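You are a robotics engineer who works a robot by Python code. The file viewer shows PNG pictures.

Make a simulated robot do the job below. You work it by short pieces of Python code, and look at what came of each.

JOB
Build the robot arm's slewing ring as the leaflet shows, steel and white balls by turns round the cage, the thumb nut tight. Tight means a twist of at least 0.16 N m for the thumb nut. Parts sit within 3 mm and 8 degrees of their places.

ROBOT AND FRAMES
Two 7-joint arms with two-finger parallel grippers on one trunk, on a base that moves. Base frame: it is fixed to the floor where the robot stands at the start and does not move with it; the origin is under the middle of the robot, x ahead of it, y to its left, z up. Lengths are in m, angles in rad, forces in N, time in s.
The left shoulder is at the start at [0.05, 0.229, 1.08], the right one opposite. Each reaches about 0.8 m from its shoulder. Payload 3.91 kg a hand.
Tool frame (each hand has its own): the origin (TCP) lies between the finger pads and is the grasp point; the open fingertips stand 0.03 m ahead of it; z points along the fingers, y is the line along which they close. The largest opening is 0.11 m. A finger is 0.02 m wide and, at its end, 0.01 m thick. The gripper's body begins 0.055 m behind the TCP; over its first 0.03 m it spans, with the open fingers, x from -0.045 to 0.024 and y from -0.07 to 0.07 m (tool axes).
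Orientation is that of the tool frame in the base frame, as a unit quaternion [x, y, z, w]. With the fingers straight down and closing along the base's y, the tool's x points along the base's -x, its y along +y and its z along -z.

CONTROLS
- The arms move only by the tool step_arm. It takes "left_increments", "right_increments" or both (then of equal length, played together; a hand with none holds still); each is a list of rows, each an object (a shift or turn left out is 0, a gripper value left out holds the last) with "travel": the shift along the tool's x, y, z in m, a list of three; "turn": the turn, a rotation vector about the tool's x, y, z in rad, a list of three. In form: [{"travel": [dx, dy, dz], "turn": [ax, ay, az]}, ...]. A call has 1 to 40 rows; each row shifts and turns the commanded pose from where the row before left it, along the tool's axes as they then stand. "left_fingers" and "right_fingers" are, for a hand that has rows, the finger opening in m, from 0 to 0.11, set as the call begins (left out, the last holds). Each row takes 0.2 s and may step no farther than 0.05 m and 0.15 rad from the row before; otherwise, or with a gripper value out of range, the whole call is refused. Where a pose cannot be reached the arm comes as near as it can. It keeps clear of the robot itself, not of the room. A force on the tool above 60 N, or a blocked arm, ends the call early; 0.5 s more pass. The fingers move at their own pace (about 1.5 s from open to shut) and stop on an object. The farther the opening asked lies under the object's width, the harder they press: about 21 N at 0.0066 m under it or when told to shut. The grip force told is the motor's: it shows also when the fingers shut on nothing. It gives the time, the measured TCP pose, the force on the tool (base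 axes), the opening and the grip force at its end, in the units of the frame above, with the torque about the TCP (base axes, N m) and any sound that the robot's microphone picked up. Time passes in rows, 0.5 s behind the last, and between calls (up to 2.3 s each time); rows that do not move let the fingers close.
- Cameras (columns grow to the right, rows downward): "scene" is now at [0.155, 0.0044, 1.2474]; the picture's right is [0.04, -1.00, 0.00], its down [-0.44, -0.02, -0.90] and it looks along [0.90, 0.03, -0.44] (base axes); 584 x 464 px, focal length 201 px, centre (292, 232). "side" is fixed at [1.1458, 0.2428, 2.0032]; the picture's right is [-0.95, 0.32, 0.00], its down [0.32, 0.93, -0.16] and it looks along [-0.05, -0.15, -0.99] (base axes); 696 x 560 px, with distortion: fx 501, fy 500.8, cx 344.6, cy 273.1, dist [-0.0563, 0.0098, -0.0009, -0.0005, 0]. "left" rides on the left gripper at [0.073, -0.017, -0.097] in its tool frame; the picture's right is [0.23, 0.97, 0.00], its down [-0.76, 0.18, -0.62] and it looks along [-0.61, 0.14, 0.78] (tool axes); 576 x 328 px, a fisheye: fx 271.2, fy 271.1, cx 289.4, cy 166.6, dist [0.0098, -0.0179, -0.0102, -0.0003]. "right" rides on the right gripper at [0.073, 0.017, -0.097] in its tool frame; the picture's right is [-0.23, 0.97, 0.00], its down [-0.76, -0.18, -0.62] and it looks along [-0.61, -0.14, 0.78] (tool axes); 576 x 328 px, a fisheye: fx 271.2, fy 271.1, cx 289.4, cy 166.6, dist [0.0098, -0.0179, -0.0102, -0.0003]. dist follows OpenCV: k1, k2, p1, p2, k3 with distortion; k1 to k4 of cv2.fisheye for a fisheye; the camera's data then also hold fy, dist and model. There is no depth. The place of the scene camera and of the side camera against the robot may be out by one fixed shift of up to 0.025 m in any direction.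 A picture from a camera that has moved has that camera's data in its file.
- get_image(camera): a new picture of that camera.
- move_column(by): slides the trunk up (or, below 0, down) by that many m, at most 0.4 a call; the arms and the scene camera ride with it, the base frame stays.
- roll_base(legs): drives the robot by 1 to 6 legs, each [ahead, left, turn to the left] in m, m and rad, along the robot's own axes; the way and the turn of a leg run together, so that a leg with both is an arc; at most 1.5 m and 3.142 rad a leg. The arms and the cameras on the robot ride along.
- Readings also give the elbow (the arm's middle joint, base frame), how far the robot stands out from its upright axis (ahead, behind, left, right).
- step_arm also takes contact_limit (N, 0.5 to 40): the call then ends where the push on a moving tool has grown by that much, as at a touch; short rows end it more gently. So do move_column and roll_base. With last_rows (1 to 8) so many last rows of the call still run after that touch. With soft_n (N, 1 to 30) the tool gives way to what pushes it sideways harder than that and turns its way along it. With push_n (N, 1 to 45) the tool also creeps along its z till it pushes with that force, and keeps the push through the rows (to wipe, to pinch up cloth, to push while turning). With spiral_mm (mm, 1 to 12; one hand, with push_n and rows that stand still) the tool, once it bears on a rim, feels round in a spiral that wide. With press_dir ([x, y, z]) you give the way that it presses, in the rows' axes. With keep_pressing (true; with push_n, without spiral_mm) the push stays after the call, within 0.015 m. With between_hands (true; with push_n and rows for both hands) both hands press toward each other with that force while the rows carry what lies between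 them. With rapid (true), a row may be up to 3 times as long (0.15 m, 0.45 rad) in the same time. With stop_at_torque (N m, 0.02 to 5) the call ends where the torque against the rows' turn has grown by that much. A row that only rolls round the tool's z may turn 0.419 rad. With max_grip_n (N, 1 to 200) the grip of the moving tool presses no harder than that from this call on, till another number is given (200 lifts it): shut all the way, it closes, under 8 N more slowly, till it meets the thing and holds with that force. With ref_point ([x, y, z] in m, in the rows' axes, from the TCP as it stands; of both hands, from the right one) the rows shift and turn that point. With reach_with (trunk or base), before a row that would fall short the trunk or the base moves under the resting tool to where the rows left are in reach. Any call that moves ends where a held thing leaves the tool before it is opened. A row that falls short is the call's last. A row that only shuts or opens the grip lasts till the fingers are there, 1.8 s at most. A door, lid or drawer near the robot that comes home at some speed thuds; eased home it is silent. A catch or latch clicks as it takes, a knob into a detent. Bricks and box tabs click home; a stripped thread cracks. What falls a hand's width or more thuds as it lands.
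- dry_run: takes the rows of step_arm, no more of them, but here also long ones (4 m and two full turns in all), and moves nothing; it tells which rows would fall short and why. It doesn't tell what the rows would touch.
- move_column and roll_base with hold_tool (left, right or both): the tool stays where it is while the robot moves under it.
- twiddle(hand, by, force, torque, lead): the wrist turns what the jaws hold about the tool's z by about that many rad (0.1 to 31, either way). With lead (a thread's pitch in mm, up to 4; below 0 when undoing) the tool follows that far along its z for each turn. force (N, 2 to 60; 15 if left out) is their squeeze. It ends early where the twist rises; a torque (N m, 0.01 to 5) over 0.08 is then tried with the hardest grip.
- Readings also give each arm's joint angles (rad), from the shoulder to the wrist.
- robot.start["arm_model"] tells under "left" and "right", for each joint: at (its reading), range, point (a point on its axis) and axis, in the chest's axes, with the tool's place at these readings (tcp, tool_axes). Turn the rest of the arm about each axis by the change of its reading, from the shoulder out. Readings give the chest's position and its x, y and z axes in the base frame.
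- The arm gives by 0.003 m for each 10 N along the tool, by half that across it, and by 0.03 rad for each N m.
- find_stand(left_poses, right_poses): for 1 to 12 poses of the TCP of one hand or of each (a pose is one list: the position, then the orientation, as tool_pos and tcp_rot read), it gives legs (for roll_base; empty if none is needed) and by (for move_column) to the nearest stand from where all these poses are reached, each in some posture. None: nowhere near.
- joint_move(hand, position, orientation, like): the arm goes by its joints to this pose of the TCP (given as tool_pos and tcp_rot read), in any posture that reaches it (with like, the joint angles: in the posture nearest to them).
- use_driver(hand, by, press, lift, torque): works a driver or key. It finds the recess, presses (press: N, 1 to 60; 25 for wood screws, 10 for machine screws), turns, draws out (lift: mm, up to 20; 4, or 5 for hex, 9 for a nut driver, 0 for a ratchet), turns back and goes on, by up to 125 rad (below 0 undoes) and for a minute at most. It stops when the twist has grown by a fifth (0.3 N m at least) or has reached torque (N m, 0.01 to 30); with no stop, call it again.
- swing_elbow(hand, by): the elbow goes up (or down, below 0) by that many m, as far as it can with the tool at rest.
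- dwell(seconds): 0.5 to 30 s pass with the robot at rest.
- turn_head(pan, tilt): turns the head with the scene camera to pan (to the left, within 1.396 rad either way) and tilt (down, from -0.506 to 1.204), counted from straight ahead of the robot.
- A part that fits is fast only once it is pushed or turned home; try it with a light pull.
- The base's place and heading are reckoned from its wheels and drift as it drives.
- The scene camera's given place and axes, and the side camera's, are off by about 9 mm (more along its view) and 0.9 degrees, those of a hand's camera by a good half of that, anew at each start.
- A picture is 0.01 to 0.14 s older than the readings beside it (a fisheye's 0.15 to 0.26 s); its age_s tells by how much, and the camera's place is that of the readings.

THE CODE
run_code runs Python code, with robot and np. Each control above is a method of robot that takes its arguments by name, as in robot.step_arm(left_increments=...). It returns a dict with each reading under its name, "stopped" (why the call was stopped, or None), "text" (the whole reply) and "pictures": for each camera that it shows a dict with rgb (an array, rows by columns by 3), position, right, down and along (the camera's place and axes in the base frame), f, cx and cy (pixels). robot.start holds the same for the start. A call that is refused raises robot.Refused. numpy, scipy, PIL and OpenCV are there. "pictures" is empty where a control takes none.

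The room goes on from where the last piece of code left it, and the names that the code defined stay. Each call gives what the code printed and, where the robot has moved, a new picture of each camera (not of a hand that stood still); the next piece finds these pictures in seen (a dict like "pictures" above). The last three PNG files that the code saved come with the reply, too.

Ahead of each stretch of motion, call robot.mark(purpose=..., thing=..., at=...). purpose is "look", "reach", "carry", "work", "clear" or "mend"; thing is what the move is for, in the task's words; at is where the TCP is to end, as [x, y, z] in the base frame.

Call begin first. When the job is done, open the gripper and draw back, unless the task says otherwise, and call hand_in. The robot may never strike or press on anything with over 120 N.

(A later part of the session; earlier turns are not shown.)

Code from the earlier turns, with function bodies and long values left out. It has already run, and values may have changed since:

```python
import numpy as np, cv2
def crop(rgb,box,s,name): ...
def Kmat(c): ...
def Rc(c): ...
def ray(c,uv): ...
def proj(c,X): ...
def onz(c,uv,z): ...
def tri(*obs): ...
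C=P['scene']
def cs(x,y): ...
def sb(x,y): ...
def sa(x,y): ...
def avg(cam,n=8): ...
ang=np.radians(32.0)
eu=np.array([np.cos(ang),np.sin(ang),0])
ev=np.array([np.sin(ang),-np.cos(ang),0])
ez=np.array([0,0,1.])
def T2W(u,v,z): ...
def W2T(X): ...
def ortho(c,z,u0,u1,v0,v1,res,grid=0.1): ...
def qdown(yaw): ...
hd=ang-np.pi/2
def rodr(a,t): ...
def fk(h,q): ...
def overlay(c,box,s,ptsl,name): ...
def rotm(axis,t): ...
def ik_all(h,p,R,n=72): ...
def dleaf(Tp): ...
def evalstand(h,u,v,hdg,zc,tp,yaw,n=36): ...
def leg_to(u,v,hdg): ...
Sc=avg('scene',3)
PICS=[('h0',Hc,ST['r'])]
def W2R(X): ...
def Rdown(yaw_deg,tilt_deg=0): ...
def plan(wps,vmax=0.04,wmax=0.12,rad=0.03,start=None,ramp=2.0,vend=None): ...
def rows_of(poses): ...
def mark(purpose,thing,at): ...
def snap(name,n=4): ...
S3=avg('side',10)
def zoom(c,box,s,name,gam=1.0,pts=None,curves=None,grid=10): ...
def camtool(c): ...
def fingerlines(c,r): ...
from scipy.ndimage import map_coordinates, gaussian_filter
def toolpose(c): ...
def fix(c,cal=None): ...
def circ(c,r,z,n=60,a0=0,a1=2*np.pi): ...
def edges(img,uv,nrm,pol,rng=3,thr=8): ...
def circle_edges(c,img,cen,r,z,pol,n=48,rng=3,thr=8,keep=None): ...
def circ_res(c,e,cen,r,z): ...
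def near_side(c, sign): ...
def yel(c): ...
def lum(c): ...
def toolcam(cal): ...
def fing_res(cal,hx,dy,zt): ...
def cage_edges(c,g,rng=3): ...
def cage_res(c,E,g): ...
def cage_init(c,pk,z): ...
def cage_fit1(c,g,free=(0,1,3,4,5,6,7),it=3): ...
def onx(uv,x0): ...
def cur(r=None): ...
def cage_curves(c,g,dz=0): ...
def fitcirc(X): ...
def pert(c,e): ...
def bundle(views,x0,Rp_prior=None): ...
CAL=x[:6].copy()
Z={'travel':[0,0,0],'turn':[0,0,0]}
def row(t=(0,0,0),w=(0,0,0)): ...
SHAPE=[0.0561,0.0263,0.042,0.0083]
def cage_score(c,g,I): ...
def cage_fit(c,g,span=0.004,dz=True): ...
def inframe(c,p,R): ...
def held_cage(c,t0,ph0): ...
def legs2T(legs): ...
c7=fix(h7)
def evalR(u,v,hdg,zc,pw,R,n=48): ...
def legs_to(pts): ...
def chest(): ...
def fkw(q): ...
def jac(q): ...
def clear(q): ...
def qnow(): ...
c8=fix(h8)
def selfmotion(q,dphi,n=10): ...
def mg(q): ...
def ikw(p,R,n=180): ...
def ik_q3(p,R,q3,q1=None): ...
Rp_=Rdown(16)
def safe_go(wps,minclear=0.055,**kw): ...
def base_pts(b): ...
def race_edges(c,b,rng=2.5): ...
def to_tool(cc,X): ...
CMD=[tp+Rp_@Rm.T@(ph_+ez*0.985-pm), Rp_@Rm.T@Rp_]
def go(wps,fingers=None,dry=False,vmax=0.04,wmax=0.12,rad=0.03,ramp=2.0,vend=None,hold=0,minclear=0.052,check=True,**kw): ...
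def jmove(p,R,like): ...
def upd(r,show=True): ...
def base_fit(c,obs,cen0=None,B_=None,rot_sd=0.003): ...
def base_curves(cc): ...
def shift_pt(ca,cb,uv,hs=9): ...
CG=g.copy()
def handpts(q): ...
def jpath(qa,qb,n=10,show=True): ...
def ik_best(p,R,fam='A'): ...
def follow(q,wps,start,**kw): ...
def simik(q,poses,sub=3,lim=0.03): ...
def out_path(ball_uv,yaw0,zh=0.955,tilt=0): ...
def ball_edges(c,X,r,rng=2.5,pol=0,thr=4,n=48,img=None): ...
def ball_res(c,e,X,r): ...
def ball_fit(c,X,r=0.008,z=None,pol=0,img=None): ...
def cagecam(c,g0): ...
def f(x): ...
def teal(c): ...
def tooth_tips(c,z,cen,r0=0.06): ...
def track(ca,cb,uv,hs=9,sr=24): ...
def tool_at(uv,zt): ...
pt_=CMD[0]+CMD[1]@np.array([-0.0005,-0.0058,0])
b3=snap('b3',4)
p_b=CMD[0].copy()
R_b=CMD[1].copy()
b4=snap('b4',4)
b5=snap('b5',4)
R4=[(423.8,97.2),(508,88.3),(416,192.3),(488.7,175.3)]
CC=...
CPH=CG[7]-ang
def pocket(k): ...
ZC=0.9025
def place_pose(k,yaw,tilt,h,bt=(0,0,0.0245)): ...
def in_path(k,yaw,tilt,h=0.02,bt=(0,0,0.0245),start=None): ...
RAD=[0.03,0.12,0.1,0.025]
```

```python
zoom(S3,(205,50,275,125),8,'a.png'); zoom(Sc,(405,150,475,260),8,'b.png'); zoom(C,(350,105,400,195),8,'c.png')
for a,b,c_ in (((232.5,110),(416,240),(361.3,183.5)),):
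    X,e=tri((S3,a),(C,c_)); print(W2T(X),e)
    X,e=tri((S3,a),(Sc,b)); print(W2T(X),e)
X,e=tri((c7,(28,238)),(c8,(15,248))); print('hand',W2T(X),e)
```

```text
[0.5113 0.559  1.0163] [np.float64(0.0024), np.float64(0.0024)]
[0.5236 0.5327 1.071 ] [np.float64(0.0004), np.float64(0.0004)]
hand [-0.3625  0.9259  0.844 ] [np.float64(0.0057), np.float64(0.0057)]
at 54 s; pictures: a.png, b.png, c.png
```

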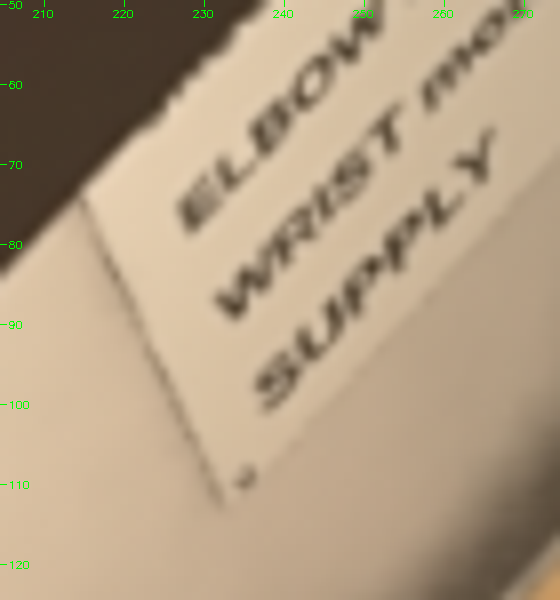

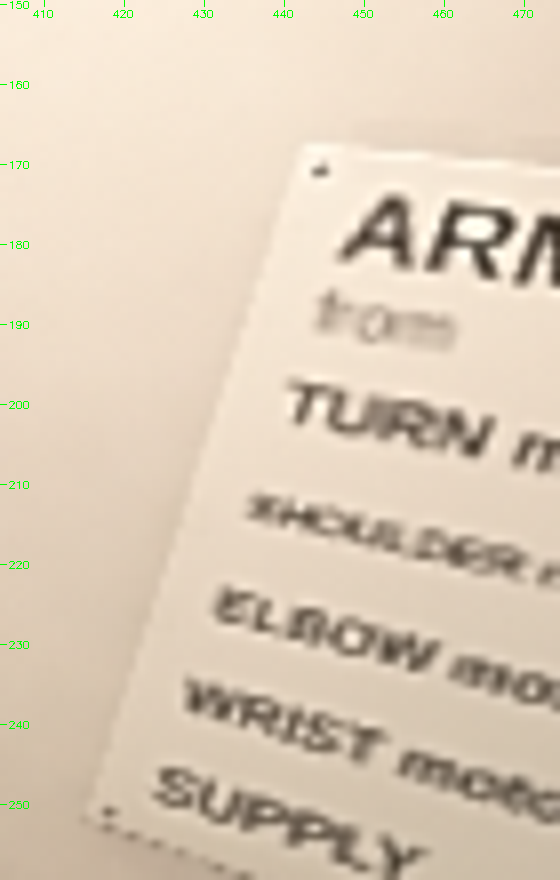

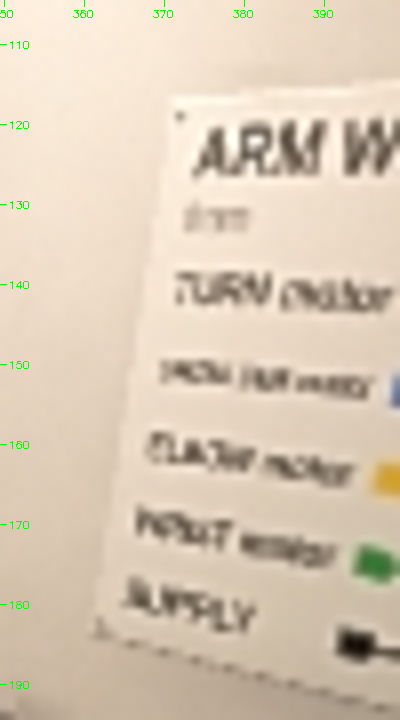

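```python
PICK={'s1':(CMD[0].copy(),CMD[1].copy())}
k,yaw,tilt=2,10,-9
mark('carry','steel ball',place_pose(k,yaw,tilt,0.008)[0])
go(in_path(k,yaw,tilt,0.02),vmax=0.045,wmax=0.145,rad=RAD,vend=3,hold=2)
def see_cage(name,bt=(0,0,0.0245),kk=None,show=True):
    c=snap(name,4); cf=fix(c)
    g,E,s_=cage_fit(cf,np.r_[CC[:2],ZC,SHAPE,ang+CPH],span=0.006)
    a=g[7]-kk*np.pi/4; pk=np.array([g[0]+0.042*np.cos(a),g[1]+0.042*np.sin(a),g[2]])
    p,R=toolpose(c); d=pk-(p+R@np.array(bt))
    print('cage',W2T(g[:3]),'phase',np.degrees(g[7]-ang).round(1),'res',round(s_,2),'n',sum(len(e[2]) for e in E),'pocket-ball (u,v,z) mm',np.round([d@eu*1000,d@ev*1000,d[2]*1000],1))
    if show: zoom(c,(150,0,450,240),3,'a.png',0.7,curves=cage_curves(cf,g),grid=20)
    return d,g
d,g=see_cage('p1',kk=k)
```

```text
pred q [ 1.54  0.87 -1.93  0.92 -1.47  1.14 -2.3 ] clear [0.07  0.046] vmax 0.537 margin 0.16 rows 30
t 60.2 stopped None | tcp [0.9375 0.4881 0.9438] F [0.5, -0.1, 0.3] T [-0.01, 0.02, 0.02] w 0.0146 10.4
   q [1.497, 0.867, -1.888, 0.916, -1.499, 1.136, -2.295] elbow [0.709 0.278 1.224] chest z 1.2454 {'right_mean force': [-0.25, 0.31, -0.28]}
   err mm [ 0.2  0.9 -1.5] rot [-0.0033 -0.0039 -0.0026]
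cage [0.9388 0.452  0.903 ] phase 1.2 res 0.19 n 137 pocket-ball (u,v,z) mm [  0.5   1.2 -18. ]
at 60 s; pictures: scene, right, side, a.png
```

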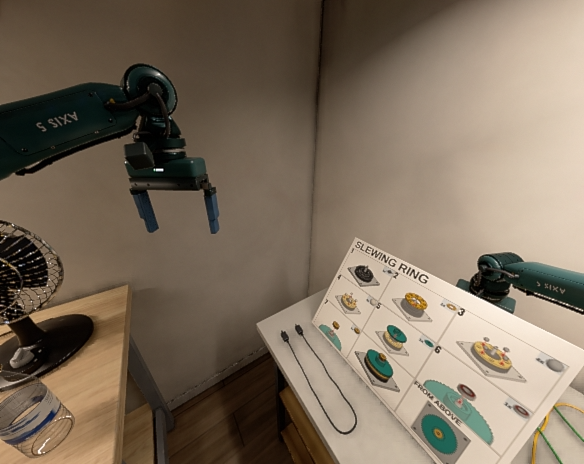

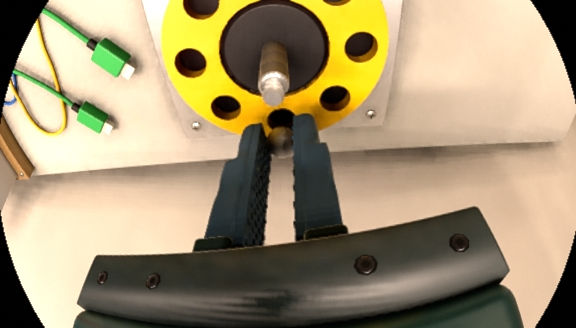

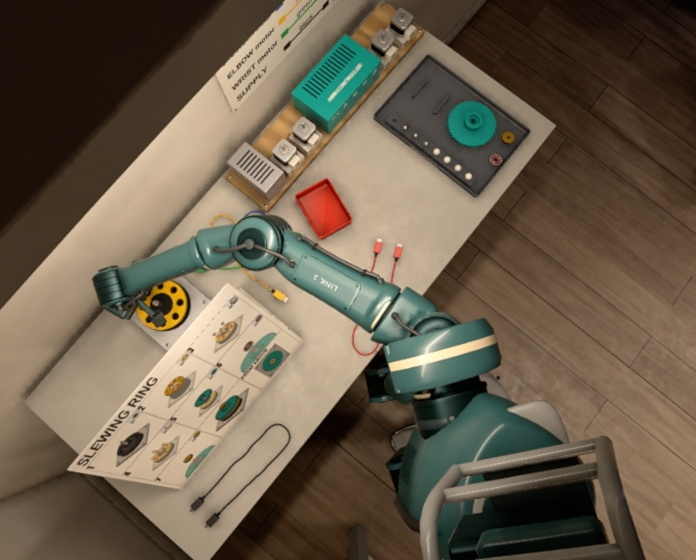

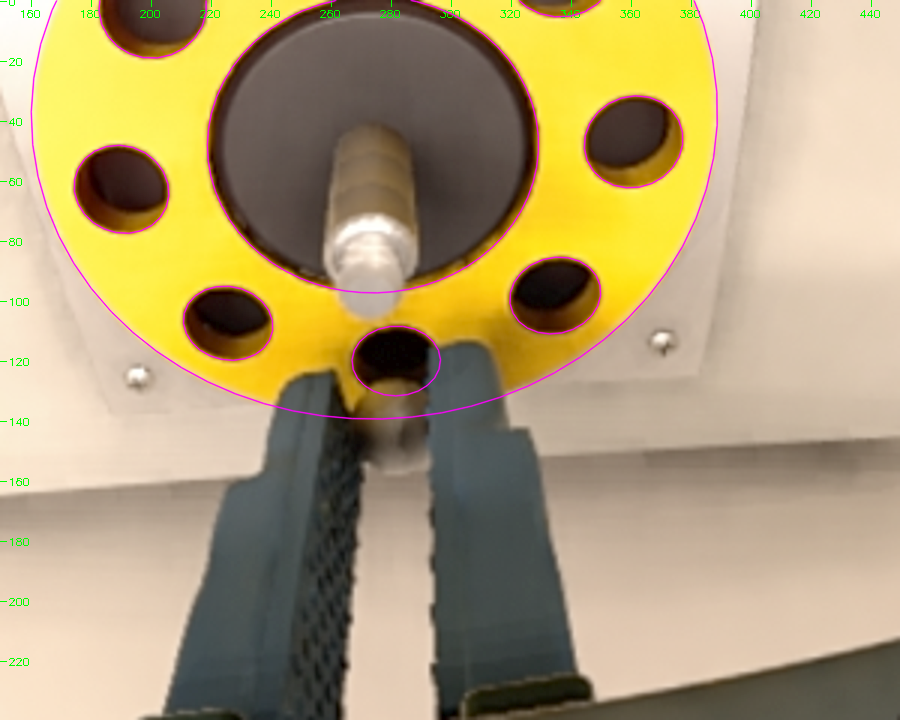

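```python
def lower_release(d,kk,h,bt=(0,0,0.0245),name='p'):
    tgt=CMD[0]+d+ez*h; R=CMD[1].copy()
    r=go([(tgt,None)],vmax=0.0045,ramp=1.5,hold=1,contact_limit=2.5)
    if r['stopped']: CMD[:]=[np.r_[tgt[:2],fkw(qnow())[0][2]],R]
    d,g=see_cage(name,bt,kk,show=False)
    if np.hypot(*d[:2])<0.0026 and -d[2]<h+0.0035:
        mark('clear','ball',CMD[0]+ez*0.05)
        upd(robot.step_arm(right_increments=[Z],right_fingers=0.0215)); return True
    print('NOT released'); return False
lower_release(d,k,0.008)
```

```text
pred q [ 1.48  0.85 -1.89  0.88 -1.49  1.13 -2.31] clear [0.064 0.098] vmax 0.538 margin 0.68 rows 5
t 61.4 stopped None | tcp [0.9384 0.4906 0.9344] F [0.3, 0.3, -0.2] T [-0.01, 0.02, 0.04] w 0.0146 10.6
   q [1.473, 0.852, -1.885, 0.883, -1.492, 1.121, -2.311] elbow [0.712 0.28  1.217] chest z 1.2454 {}
   err mm [ 0.   1.  -0.5] rot [-0.0036 -0.0049 -0.0044]
cage [0.9386 0.4509 0.9026] phase 1.2 res 0.25 n 133 pocket-ball (u,v,z) mm [-0.  -0.9 -9.4]
t 62.0 stopped None | tcp [0.9385 0.4906 0.9344] F [-0.1, -0.5, -0.1] T [0.02, -0.01, 0.0] w 0.0218 0.1
   q [1.473, 0.853, -1.883, 0.883, -1.492, 1.121, -2.32] elbow [0.711 0.28  1.219] chest z 1.2454 {'right_mean force': [0.04, -0.02, -0.23]}
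at 62 s; pictures: scene, right, side
```

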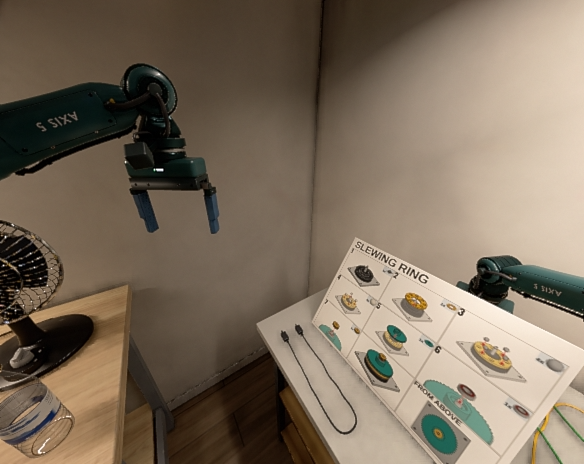

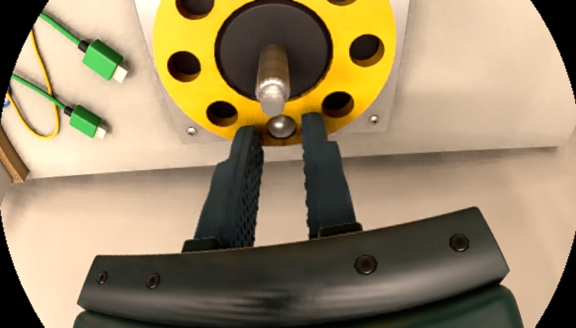

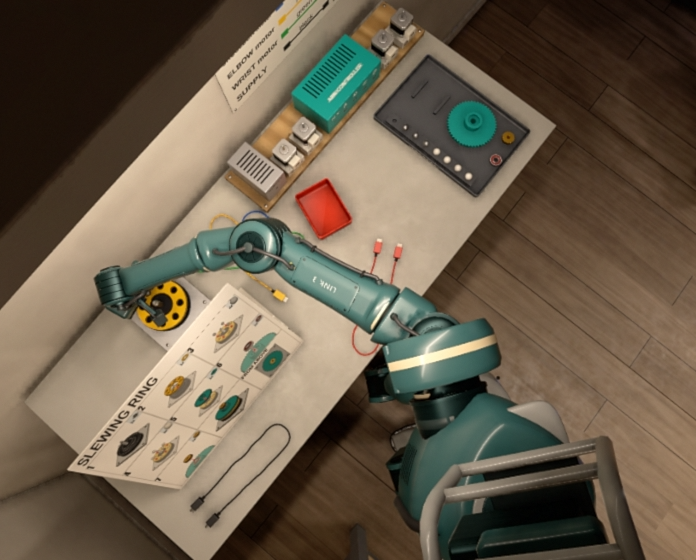

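```python
def ball_uv(i): return (0.2536,0.3304-0.032*i)
ZB=0.8747
def yaw_of(R): return (np.degrees(np.arctan2(*(-R[:,0])[[1,0]])-hd)+270)%360-270
def out_path(uv,yaw1=-90,zh=0.918,tilt=0,R1=None):
    R1=Rdown(yaw1,tilt) if R1 is None else R1; p0=CMD[0]; t0=W2T(p0); y0=yaw_of(CMD[1]); yy=lambda f:y0+(yaw1-y0)*f
    over=t0[0]>0.915 and abs(t0[1]-0.452)<0.035
    return [(np.r_[p0[:2],0.99 if over else 0.975],None),(T2W(0.78,np.clip(t0[1],0.43,0.455),1.0),Rdown(yy(0.25))),(T2W(0.52,0.35,1.015),Rdown(yy(0.65))),(T2W(uv[0]+0.004,uv[1],0.975),R1),(T2W(*uv,zh),R1)]
RADO=[0.025,0.1,0.12,0.04]
def find_ball(c,X,sr=0.007,z=None):
    cf=fix(c); z=X[2] if z is None else z
    im=gaussian_filter(np.log(c['rgb'].astype(float)+12),(0.6,0.6,0)); best=[]
    a=np.linspace(0,2*np.pi,40,endpoint=False)
    def score(Xc):
        d=Xc-cf['position']; D=np.linalg.norm(d); d/=D; e1=np.cross(d,[1,0.3,0.1]); e1/=np.linalg.norm(e1); e2=np.cross(d,e1); th=np.arcsin(0.0078/D)
        ring=lambda t: proj(cf,cf['position']+np.cos(t)*d+np.sin(t)*(np.cos(a)[:,None]*e1+np.sin(a)[:,None]*e2))
        A,B_=ring(th-0.003),ring(th+0.003)
        g=sum((map_coordinates(im[...,j],[A[:,1],A[:,0]],order=1)-map_coordinates(im[...,j],[B_[:,1],B_[:,0]],order=1))**2 for j in range(3))
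        return np.minimum(np.sqrt(g),0.2).mean()
    Xc=np.array(X,float)
    for st,n in ((0.0007,int(sr/0.0007)),(0.0002,3)):
        Xc=max((Xc+np.array([i*st,j*st,0]) for i in range(-n,n+1) for j in range(-n,n+1)),key=score)
    return Xc,score(Xc)
def see_ball(name,i):
    c=snap(name,4); X,sc=find_ball(c,T2W(*ball_uv(i),ZB)); t=to_tool(fix(c),X)
    print('ball',W2T(X),'score',round(sc,3),'in tool',t,'cmd',W2T(CMD[0]),'fk',W2T(fkw(qnow())[0]))
    zoom(c,(210,70,370,180),6,'a.png',0.7,curves=[ball_edges(fix(c),X,0.008)[1]]); return X,t
mark('reach','steel ball',T2W(*ball_uv(1),0.9))
go(out_path(ball_uv(1)),vmax=0.045,wmax=0.145,rad=RADO,vend=3.5,hold=2)
X,t=see_ball('b6',1)
```

```text
pred q [ 1.86  2.43 -1.9   1.11 -1.7   1.35 -1.9 ] clear [0.073 0.051] vmax 0.538 margin 0.1 rows 23
t 66.7 stopped None | tcp [0.2545 0.2968 0.9197] F [-0.1, 0.1, -0.1] T [0.0, -0.01, 0.0] w 0.0218 0.0
   q [1.857, 2.428, -1.904, 1.107, -1.707, 1.347, -1.895] elbow [0.366 0.028 1.179] chest z 1.248 {'right_mean force': [0.06, 0.07, 0.14]}
   err mm [ 0.7 -1.1  2.2] rot [-0.0058  0.0042  0.0025]
ball [0.2509 0.2997 0.8747] score 0.184 in tool [-0.0023 -0.0002  0.0455] cmd [0.2536 0.2984 0.918 ] fk [0.254  0.299  0.9206]
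at 67 s; pictures: scene, right, side, a.png
```

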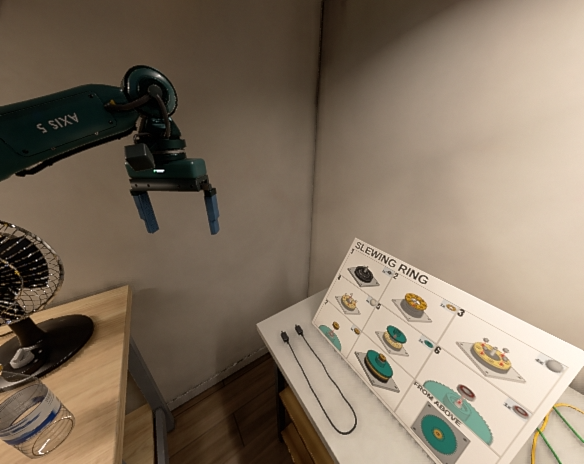

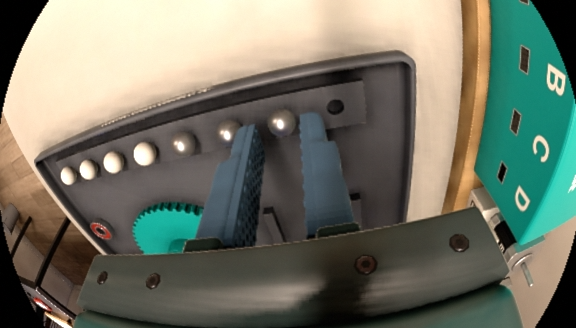

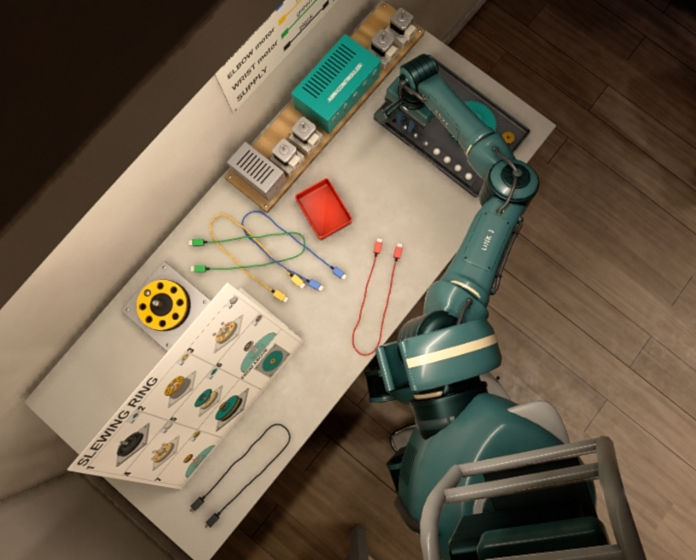

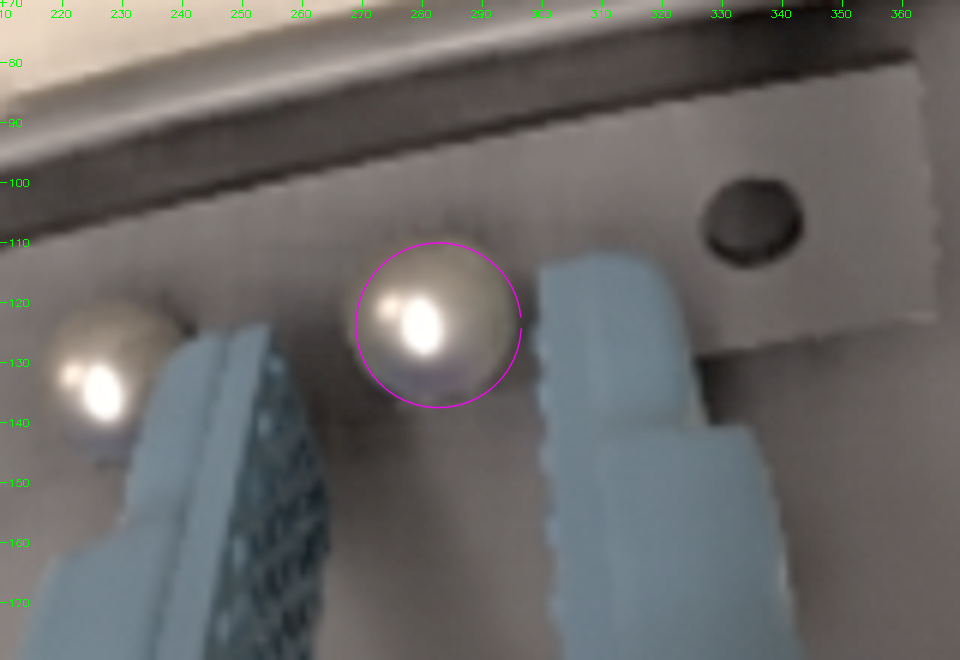

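```python
def white_balls(c,idx,z=ZB):
    cf=fix(c); out=[]
    for i in idx:
        X,sc=find_ball(c,T2W(*ball_uv(i),z),sr=0.006); out.append(X)
    return np.array(out)
c=PICS[-1][1]; Wb=white_balls(c,(4,5,6,7)); print(W2T(Wb),np.linalg.norm(Wb-X,axis=1)/np.arange(3,7))
def descend_close(t,zt=0.0258):
    tgt=CMD[0]+CMD[1]@np.array([t[0],t[1],t[2]-zt]); R=CMD[1].copy()
    r=go([(CMD[0]+(tgt-CMD[0])*[1,1,0.4],None),(tgt,None)],vmax=0.005,rad=0.004,ramp=1.2,vend=2.2,contact_limit=2.5,check=False)
    if r['stopped']: CMD[:]=[np.r_[tgt[:2],fkw(qnow())[0][2]],R]
    if CMD[0][2]>tgt[2]+0.003: print('stopped high'); return None
    r=upd(robot.step_arm(right_increments=[Z],right_fingers=0.0,max_grip_n=12))
    c=snap('held',3); tcm=toolcam(CAL); p,R=toolpose(c)
    zoom(c,(230,90,330,175),8,'a.png',0.7,curves=[ball_edges(tcm|{'rgb':c['rgb']},np.array([0,0,zt]),0.008)[1]]); return r
descend_close([t[0],t[1]-0.0002,0.0448])
```

```text
[[0.251  0.2001 0.8747]
 [0.2511 0.1674 0.8747]
 [0.2513 0.1351 0.8747]
 [0.2511 0.1021 0.8747]] [0.0332 0.0331 0.0329 0.0329]
pred q [ 1.91  2.42 -1.96  1.05 -1.72  1.31 -1.92] clear [0.369 0.454] vmax 0.368 margin 0.14 rows 6
t 68.1 stopped None | tcp [0.2509 0.2986 0.8993] F [-0.3, -0.6, 0.1] T [-0.02, 0.01, 0.0] w 0.0218 0.1
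   q [1.899, 2.416, -1.957, 1.052, -1.71, 1.311, -1.922] elbow [0.371 0.031 1.169] chest z 1.248 {}
   err mm [-0.3 -0.6  1.9] rot [-0.0018  0.0047  0.0025]
t 69.1 stopped None | tcp [0.2509 0.2985 0.8993] F [-0.6, -0.8, -0.4] T [-0.04, -0.04, 0.01] w 0.0147 10.6
   q [1.899, 2.416, -1.957, 1.052, -1.71, 1.311, -1.922] elbow [0.371 0.033 1.169] chest z 1.248 {'right_mean force': [0.0, -0.13, -0.26]}
at 69 s; pictures: scene, right, side, a.png
```

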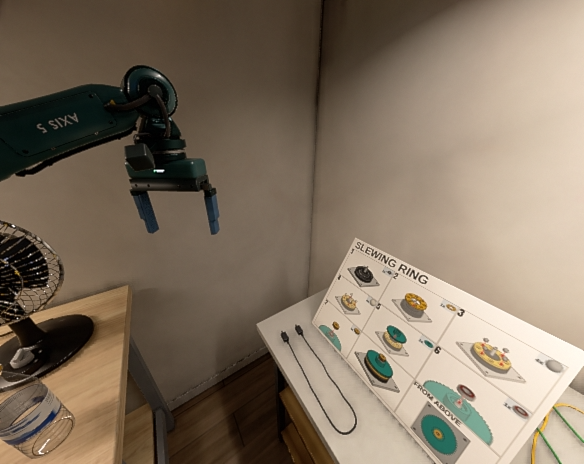

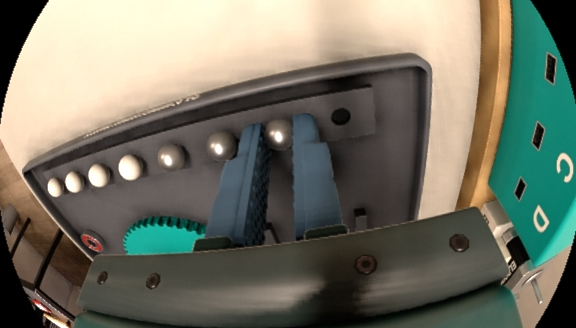

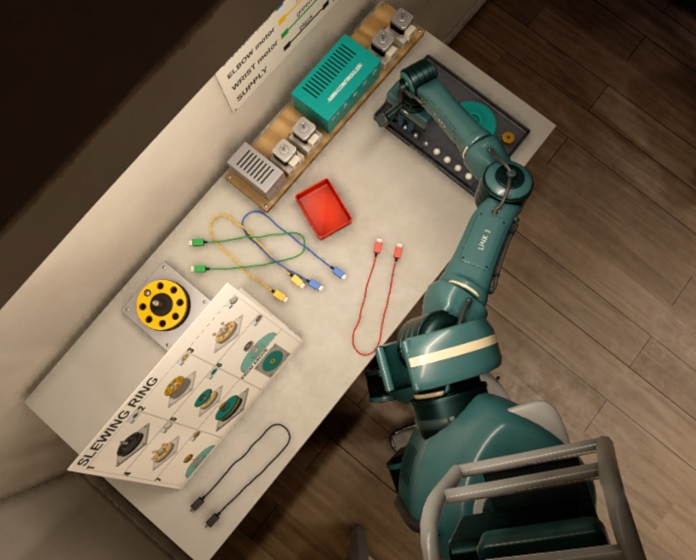

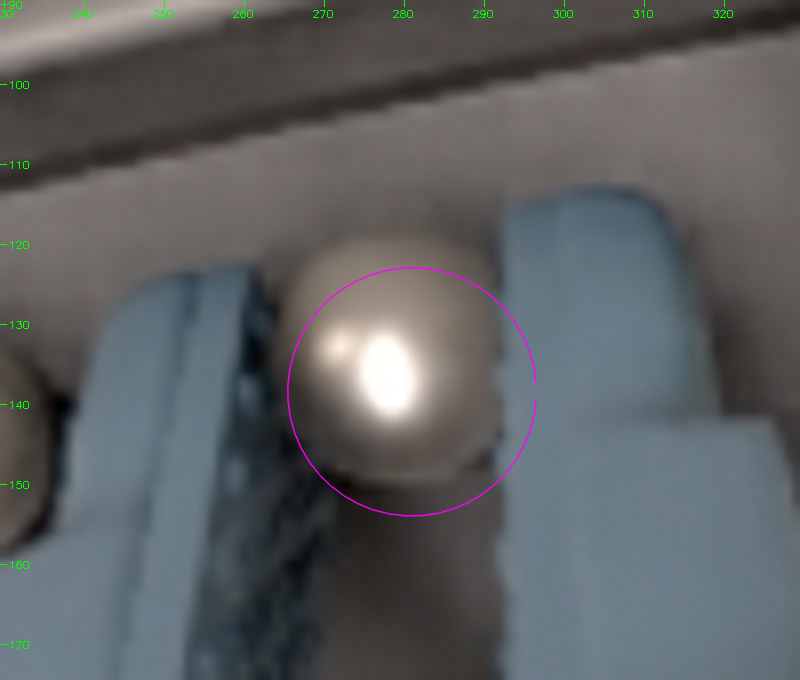

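```python
def row_in_tool(c,idx,zt,off=(0,0,0)):
    cf=fix(c); p,R=toolpose(c); z=(p+R@np.array([0,0,zt]))[2]
    return np.array([to_tool(cf,find_ball(c,T2W(*ball_uv(i),z)+np.array(off),sr=0.007)[0]) for i in idx])
c=PICS[-1][1]
for zt in (0.0235,0.0255):
    a=row_in_tool(c,(2,3,4,5,6,7),zt); print(zt,a.round(4).tolist(),np.linalg.norm(a[-1]-a[0])/5,tool_at((279.5,134.3),zt))
print(np.linalg.norm(tool_at((280.8,141.3),0.0245)-tool_at((292.5,186),0.0245)))
print([np.linalg.norm(np.diff(onz(S3,[sb(225,447),sb(592,731)],z),axis=0))/7 for z in (0.887,)])
```

```text
0.0235 [[0.0042, -0.0316, 0.0235], [0.0041, -0.0637, 0.0235], [0.0031, -0.0969, 0.0236], [0.0031, -0.1292, 0.0236], [0.0033, -0.1618, 0.0236], [0.0035, -0.1953, 0.0236]] 0.032749052562302025 [0.004  0.0003 0.0235]
0.0255 [[0.0031, -0.0325, 0.0255], [0.003, -0.065, 0.0255], [0.0018, -0.0992, 0.0256], [0.0019, -0.1327, 0.0256], [0.0019, -0.1648, 0.0256], [0.0019, -0.1986, 0.0256]] 0.03321843183370491 [ 0.0028 -0.0001  0.0255]
0.03157605535221131
[np.float64(0.03165650548095729)]
at 69 s; pictures: none, as the robot has not moved
```

```python
k,yaw,tilt=0,-90,5; bt=(0.0037,0,0.024)
mark('carry','steel ball',place_pose(k,yaw,tilt,0.008,bt)[0])
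go(in_path(k,yaw,tilt,0.019,bt),vmax=0.045,wmax=0.145,rad=RAD,vend=3.5,hold=3)
d,g=see_cage('p2',bt,kk=k)
if np.hypot(*d[:2])<0.006: lower_release(d-0.0007*(0.5*eu+0.86*ev),k,0.0085,bt)
```

```text
pred q [ 1.51  0.8  -1.93  0.87 -1.28  1.17 -0.6 ] clear [0.068 0.069] vmax 0.52 margin 0.1 rows 25
t 74.2 stopped None | tcp [0.9752 0.4499 0.9428] F [-0.2, 0.4, -0.6] T [0.02, -0.03, 0.01] w 0.0147 10.8
   q [1.524, 0.808, -1.906, 0.895, -1.316, 1.194, -0.578] elbow [0.726 0.28  1.218] chest z 1.2356 {'right_mean force': [0.38, -0.08, 0.04]}
   err mm [ 0.6  0.7 -2.1] rot [-0.0053  0.0037  0.0018]
cage [0.938  0.4528 0.9015] phase 1.2 res 0.34 n 105 pocket-ball (u,v,z) mm [ -0.4   1.7 -17.9]
pred q [ 1.51  0.8  -1.9   0.87 -1.31  1.18 -0.6 ] clear [0.057 0.105] vmax 0.521 margin 0.66 rows 5
t 75.4 stopped None | tcp [0.9735 0.4505 0.9345] F [0.0, 0.1, -0.3] T [0.03, 0.0, 0.0] w 0.0147 11.2
   q [1.503, 0.799, -1.902, 0.873, -1.311, 1.182, -0.592] elbow [0.729 0.277 1.215] chest z 1.2356 {}
   err mm [ 0.6  1.1 -0.3] rot [-0.0048  0.0053  0.002 ]
cage [0.9388 0.4519 0.9018] phase 1.2 res 0.33 n 100 pocket-ball (u,v,z) mm [  1.  -0. -10.]
t 76.0 stopped None | tcp [0.9734 0.4509 0.9345] F [-0.2, -0.6, -0.4] T [0.0, 0.0, -0.01] w 0.0218 0.1
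   q [1.501, 0.799, -1.897, 0.866, -1.306, 1.183, -0.602] elbow [0.729 0.277 1.215] chest z 1.2356 {'right_mean force': [-0.17, 0.11, 0.25]}
at 76 s; pictures: scene, right, side, a.png
```

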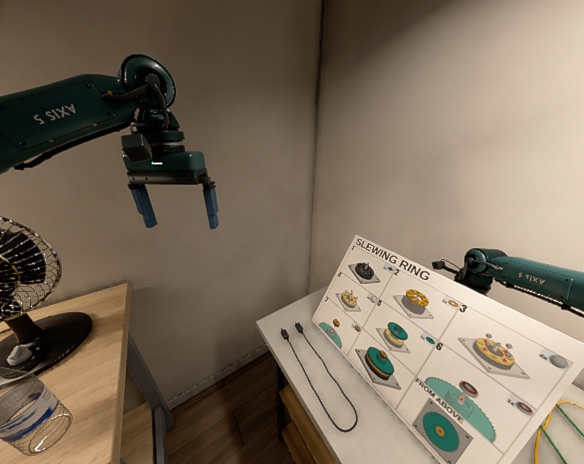

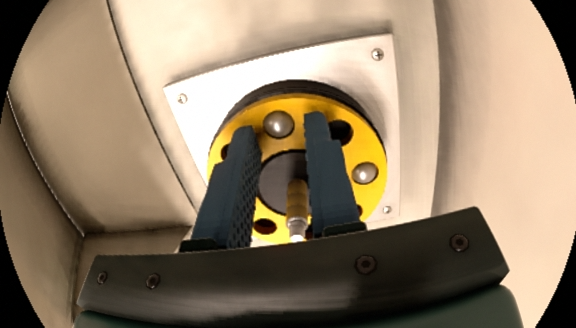

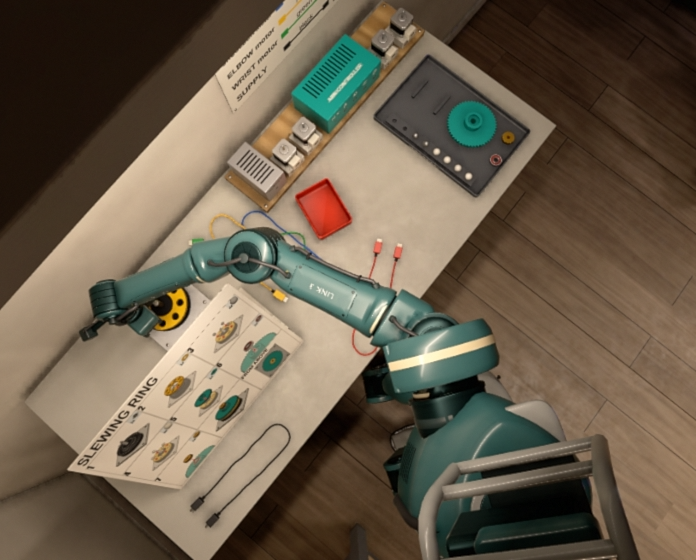

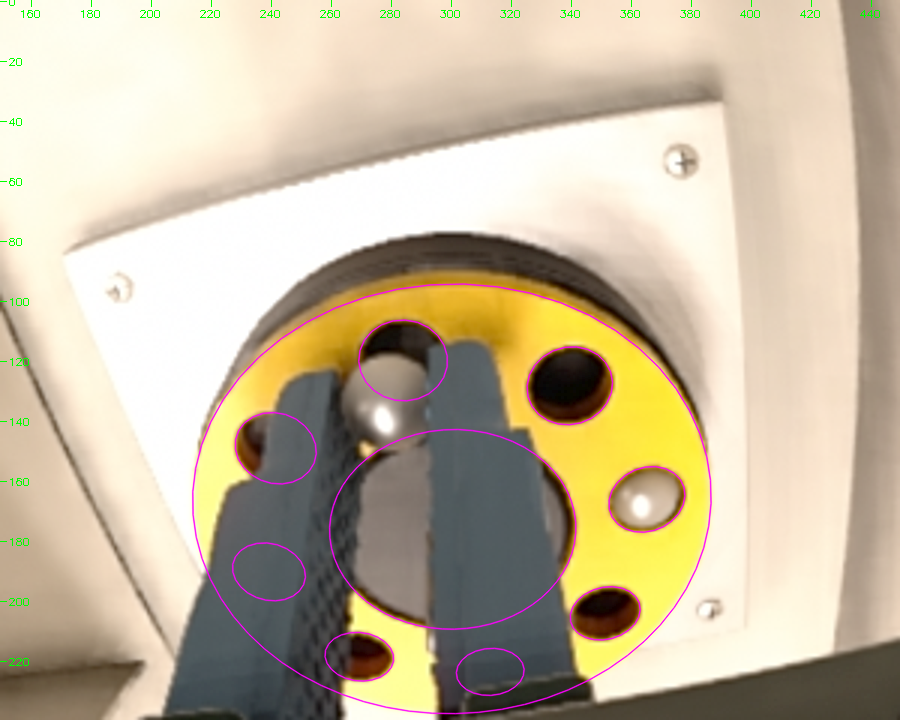

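```python
def out_path(uv,yaw1=-90,zh=0.918,tilt=0,R1=None,start=None):
    p0,R0=start or CMD; R1=Rdown(yaw1,tilt) if R1 is None else R1; t0=W2T(p0); y0=yaw_of(R0); yy=lambda f:y0+(yaw1-y0)*f
    over=t0[0]>0.915 and abs(t0[1]-0.452)<0.035
    return [(np.r_[p0[:2],0.99 if over else 0.975],None),(T2W(0.78,np.clip(t0[1],0.43,0.455),1.0),Rdown(yy(0.25))),(T2W(0.50,0.37,1.01),Rdown(yy(0.65))),(T2W(uv[0]+0.004,uv[1]+0.004,0.965),R1),(T2W(*uv,zh),R1)]
def in_path(k,yaw,tilt,h=0.02,bt=(0,0,0.0245),start=None):
    p0,R0=start or CMD; y0=yaw_of(R0)
    pp,R=place_pose(k,yaw,tilt,h,bt); over=W2T(pp)[0]>0.915 and abs(W2T(pocket(k))[1]-0.452)<0.035
    hi=np.r_[pp[:2],0.99 if over else 0.975]; yy=lambda f:y0+(yaw-y0)*f
    return [(np.r_[p0[:2],0.955],None),(T2W(0.50,0.37,1.01),Rdown(yy(0.42))),(T2W(0.78,np.clip(W2T(pp)[1],0.43,0.46),1.0),Rdown(yy(0.87),tilt*0.6)),(hi,R),(pp,R)]
def sim_cycle(q,st,i,k,yaw,tilt,tyaw=-90,ttilt=0):
    poses=plan(out_path(ball_uv(i),tyaw,0.9,ttilt,start=st),0.045,0.145,RADO,st); qs=simik(q,poses,2); st=poses[-1]
    print('ball',i,qs[-1].round(2),'max J2',qs[:,1].max().round(2),'min J3',qs[:,2].min().round(2),'err',np.linalg.norm(fkw(qs[-1])[0]-st[0]).round(4))
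    poses=plan(in_path(k,yaw,tilt,0.009,start=st),0.045,0.145,RAD,st); qs=simik(qs[-1],poses,2); cl=np.array([clear(q) for q in qs[-10:]])
    print('   pocket',k,qs[-1].round(2),cl.min(0)[:2].round(3),cl[:,2].max().round(3)); return qs[-1],poses[-1]
q,st=qnow(),tuple(CMD)
for i,k,yaw,tilt in ((2,6,-90,0),(3,4,-90,0),(4,1,-90,10),(5,3,-90,5)):
    q,st=sim_cycle(q,st,i,k,yaw,tilt)
```

```text
ball 2 [ 1.8   2.52 -1.93  1.22 -1.68  1.3  -1.88] max J2 2.53 min J3 -1.96 err 0.0
   pocket 6 [ 1.5   0.96 -1.83  1.21 -1.5   1.26 -0.38] [0.054 0.056] 0.493
ball 3 [ 1.48  2.5  -2.13  1.32 -1.31  1.   -1.9 ] max J2 2.53 min J3 -2.13 err 0.0
   pocket 4 [ 1.12  1.   -1.19  1.1  -1.78  1.46 -0.56] [0.064 0.077] 0.522
ball 4 [ 1.28  2.48 -2.25  1.41 -1.07  0.8  -1.99] max J2 2.54 min J3 -2.25 err 0.0
   pocket 1 [ 1.06  0.73 -0.76  0.75 -2.03  1.46 -0.77] [0.026 0.084] 0.55
ball 5 [ 1.14  2.47 -2.35  1.48 -0.87  0.66 -2.12] max J2 2.54 min J3 -2.35 err 0.0
   pocket 3 [-1.12  2.54 -0.04  1.12 -0.19  0.8  -1.07] [0.11  0.084] 0.548
at 76 s; pictures: none, as the robot has not moved
```

```python
def bestB(p,R):
    s=[q for q in ikw(p,R,360) if q[2]<-1 and q[0]>0.5]
    if not s: return None
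    q=max(s,key=mg); return q.round(2),round(mg(q),2)
for i in (4,5,6,7):
    for yw,tl in ((-90,0),(-90,-8),(-180,8),(-135,8),(-135,-8)):
        R=Rdown(yw,tl); print(i,yw,tl,bestB(T2W(*ball_uv(i),ZB)-R[:,2]*0.025,R))
for n,tp in (('gear',(0.142,0.185,0.91)),('bearing',(0.178,0.082,0.9)),('nut',(0.116,0.094,0.9))): print(n,bestB(T2W(*tp),Rdown(-120)))
for i in (2,3,5):
    qa=max([q for q in ikw(T2W(*ball_uv(i),0.96),Rdown(-90),360) if q[2]<-1 and q[0]>0.5 and q[1]<2.53],key=lambda q:q[0])
    qb=ik_q3(T2W(0.78,0.44,1.0),Rdown(-90),-2.2,1.9); print(qa.round(2),qb.round(2)); jpath(qa,qb,6)
```

```text
4 -90 0 (array([ 1.1 ,  2.36, -2.36,  1.41, -0.72,  0.65, -2.16]), np.float64(0.21))
4 -90 -8 (array([ 0.99,  2.33, -2.33,  1.54, -0.94,  0.49, -1.89]), np.float64(0.23))
4 -180 8 (array([ 1.07,  2.4 , -2.4 ,  1.48, -0.49,  0.49, -0.81]), np.float64(0.16))
4 -135 8 (array([ 1.16,  2.4 , -2.4 ,  1.36, -0.5 ,  0.68, -1.63]), np.float64(0.16))
4 -135 -8 (array([ 1.05,  2.31, -2.31,  1.44, -0.95,  0.68, -1.13]), np.float64(0.25))
5 -90 0 (array([ 1.06,  2.41, -2.4 ,  1.48, -0.68,  0.59, -2.23]), np.float64(0.16))
5 -90 -8 (array([ 0.97,  2.38, -2.38,  1.61, -0.94,  0.43, -1.92]), np.float64(0.19))
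5 -180 8 (array([ 1.05,  2.45, -2.45,  1.54, -0.44,  0.45, -0.9 ]), np.float64(0.11))
5 -135 8 (array([ 1.12,  2.45, -2.45,  1.43, -0.43,  0.63, -1.72]), np.float64(0.12))
5 -135 -8 (array([ 1.02,  2.36, -2.35,  1.53, -0.94,  0.61, -1.15]), np.float64(0.21))
6 -90 0 (array([ 1.04,  2.45, -2.45,  1.55, -0.63,  0.54, -2.31]), np.float64(0.11))
6 -90 -8 (array([ 0.96,  2.43, -2.43,  1.67, -0.94,  0.37, -1.96]), np.float64(0.13))
6 -180 8 (array([ 1.04,  2.5 , -2.5 ,  1.59, -0.35,  0.41, -1.03]), np.float64(0.06))
6 -135 8 (array([ 1.1 ,  2.5 , -2.49,  1.48, -0.38,  0.59, -1.81]), np.float64(0.07))
6 -135 -8 (array([ 1.  ,  2.41, -2.4 ,  1.59, -0.94,  0.54, -1.18]), np.float64(0.16))
7 -90 0 (array([ 1.03,  2.51, -2.5 ,  1.6 , -0.61,  0.49, -2.38]), np.float64(0.06))
7 -90 -8 (array([ 0.97,  2.49, -2.48,  1.72, -0.97,  0.33, -1.99]), np.float64(0.08))
7 -180 8 (array([ 1.04,  2.56, -2.55,  1.63, -0.3 ,  0.38, -1.14]), np.float64(0.01))
7 -135 8 (array([ 1.08,  2.54, -2.55,  1.53, -0.31,  0.56, -1.92]), np.float64(0.02))
7 -135 -8 (array([ 0.99,  2.46, -2.46,  1.65, -0.93,  0.48, -1.22]), np.float64(0.11))
gear (array([ 1.49,  2.39, -2.39,  0.79, -0.83,  1.04, -1.93]), np.float64(0.17))
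bearing (array([ 1.22,  2.56, -2.56,  1.25, -0.58,  0.71, -2.06]), np.float64(0.0))
nut (array([ 1.49,  2.52, -2.52,  0.79, -0.71,  1.  , -2.14]), np.float64(0.04))
[ 2.54  2.52 -1.29  1.3  -2.67  2.   -2.24] [ 1.98  1.38 -2.21  1.46 -1.47  1.35 -0.58]
[[ 0.254  0.266  0.96   0.009  0.354  0.451  0.336  0.925  0.266]
 [ 0.3    0.374  1.031 10.91   0.353  0.397  0.435  0.997  0.343]
 [ 0.386  0.456  1.082 17.351  0.35   0.332  0.511  1.046  0.402]
 [ 0.495  0.504  1.103 18.984  0.341  0.264  0.557  1.065  0.443]
 [ 0.608  0.514  1.092 16.05   0.276  0.202  0.572  1.055  0.462]
 [ 0.707  0.49   1.054  9.341  0.206  0.126  0.555  1.02   0.46 ]
 [ 0.78   0.44   1.     0.007  0.137  0.07   0.51   0.965  0.44 ]]
[ 1.28  2.53 -2.01  1.4  -1.18  1.03 -1.92] [ 1.98  1.38 -2.21  1.46 -1.47  1.35 -0.58]
[[ 0.254  0.234  0.96   0.009  0.363  0.451  0.304  0.925  0.234]
 [ 0.339  0.289  0.916  6.482  0.363  0.378  0.367  0.881  0.303]
 [ 0.431  0.337  0.895 10.496  0.363  0.306  0.421  0.86   0.361]
 [ 0.525  0.377  0.895 11.853  0.321  0.237  0.463  0.86   0.407]
 [ 0.616  0.407  0.914 10.49   0.244  0.18   0.494  0.879  0.436]
 [ 0.702  0.429  0.95   6.477  0.177  0.121  0.51   0.915  0.448]
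 [ 0.78   0.44   1.     0.007  0.137  0.07   0.51   0.965  0.44 ]]
[ 0.94  2.52 -2.24  1.56 -0.71  0.7  -2.2 ] [ 1.98  1.38 -2.21  1.46 -1.47  1.35 -0.58]
[[ 0.254  0.17   0.96   0.01   0.363  0.453  0.24   0.925  0.17 ]
 [ 0.34   0.215  0.896 10.982  0.363  0.379  0.298  0.861  0.237]
 [ 0.432  0.262  0.86  17.961  0.363  0.299  0.354  0.825  0.303]
 [ 0.526  0.309  0.854 20.339  0.329  0.228  0.408  0.818  0.362]
 [ 0.617  0.357  0.875 17.905  0.247  0.171  0.456  0.839  0.409]
 [ 0.703  0.402  0.924 10.916  0.171  0.12   0.493  0.889  0.436]
 [ 0.78   0.44   1.     0.007  0.137  0.07   0.51   0.965  0.44 ]]
at 76 s; pictures: none, as the robot has not moved
```

```python
def ball_uv(i): return (0.2545,0.3304-0.032*i)
def fetch(i,thing,name):
    mark('reach',thing,T2W(*ball_uv(i),0.9))
    go(out_path(ball_uv(i)),vmax=0.045,wmax=0.145,rad=RADO,vend=3.5,hold=2,check=False)
    return see_ball(name,i)
X,t=fetch(2,'steel ball','b7')
```

```text
pred q [ 1.77  2.53 -1.89  1.25 -1.66  1.33 -1.87] clear [0.067 0.075] vmax 0.521 margin 0.03 rows 23
t 80.7 stopped None | tcp [0.2541 0.2667 0.918 ] F [-0.3, 0.0, 0.4] T [0.0, 0.0, 0.04] w 0.0218 0.1
   q [1.801, 2.534, -1.878, 1.237, -1.696, 1.346, -1.876] elbow [ 0.359 -0.009  1.174] chest z 1.2387 {'right_mean force': [0.16, -0.23, -0.57]}
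   err mm [-0.4 -0.6  0.9] rot [-0.0042  0.0025  0.    ]
ball [0.2534 0.2662 0.8747] score 0.185 in tool [-0.0002 -0.0006  0.0442] cmd [0.2545 0.2664 0.918 ] fk [0.2532 0.2662 0.9182]
at 81 s; pictures: scene, right, side, a.png
```

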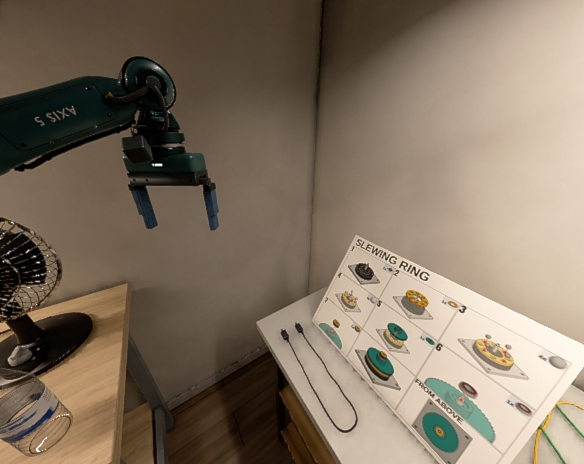

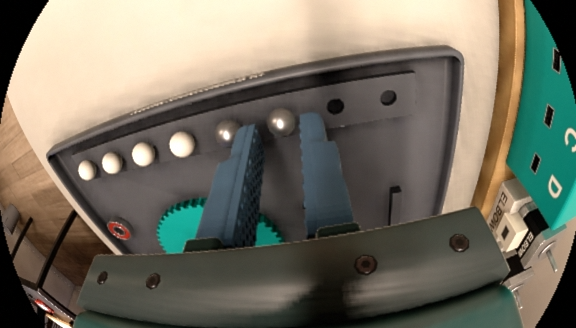

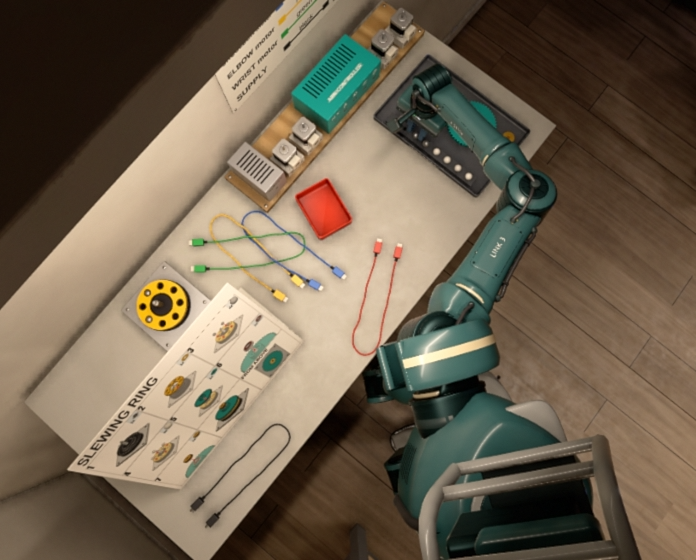

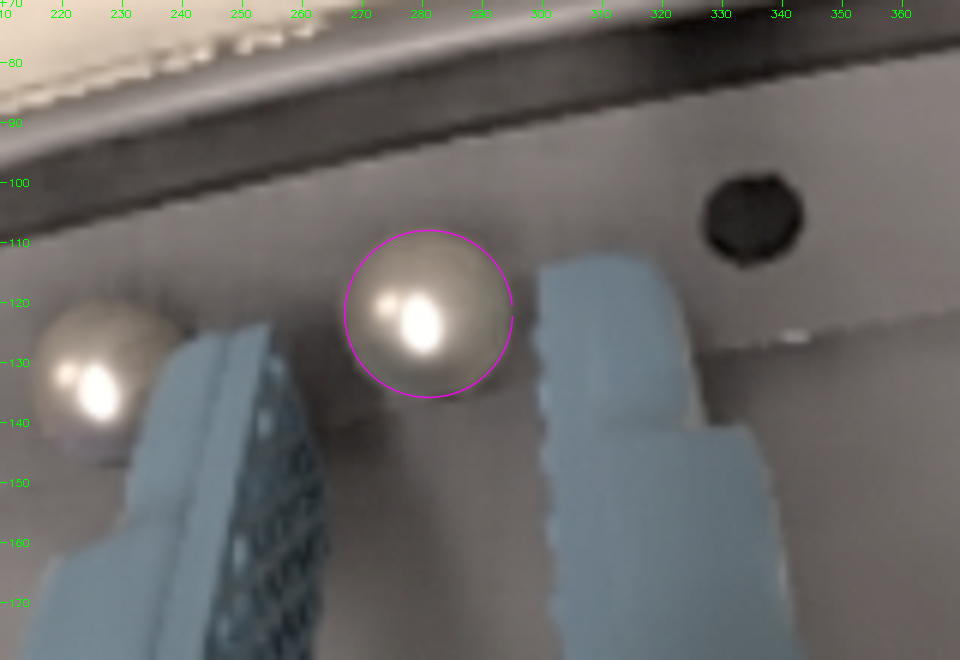

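```python
def held_ball(c,zt=0.0253):
    cf=fix(c); p,R=toolpose(c); X,sc=find_ball(c,p+R@np.array([0.001,0,zt]),sr=0.0045); t=to_tool(cf,X)
    zoom(c,(230,90,330,175),6,'b.png',0.7,curves=[ball_edges(cf,X,0.008)[1]]); print('held at',t,round(sc,3)); return (t[0],0,zt)
descend_close([t[0],t[1],0.0438]); bt=held_ball(PICS[-1][1])
go(in_path(6,-90,0,0.0095,bt),dry=True,vmax=0.045,wmax=0.145,rad=RAD,vend=4);
```

```text
pred q [ 1.84  2.53 -1.92  1.21 -1.71  1.32 -1.88] clear [0.365 0.451] vmax 0.336 margin 0.03 rows 5
t 82.1 stopped None | tcp [0.255  0.2676 0.8989] F [0.3, -0.1, 0.6] T [0.0, -0.02, -0.01] w 0.0218 0.0
   q [1.777, 2.498, -1.984, 1.192, -1.621, 1.243, -1.887] elbow [0.359 0.002 1.184] chest z 1.2425 {}
   err mm [ 0.2 -1.3 -0.8] rot [-0.0029  0.0016  0.0027]
t 83.1 stopped None | tcp [0.255  0.2676 0.8991] F [-0.5, -0.4, 0.1] T [-0.01, 0.01, 0.0] w 0.0149 11.1
   q [1.777, 2.498, -1.983, 1.192, -1.621, 1.243, -1.887] elbow [0.359 0.002 1.184] chest z 1.2424 {'right_mean force': [-0.25, 0.01, 0.21]}
held at [-0.0008 -0.0014  0.0253] 0.187
pred q [ 1.47  0.96 -1.8   1.2  -1.51  1.26 -0.38] clear [0.055 0.056] vmax 0.493 margin 0.04 rows 21
every row is in reach
at 83 s; pictures: scene, right, side, a.png, b.png
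```

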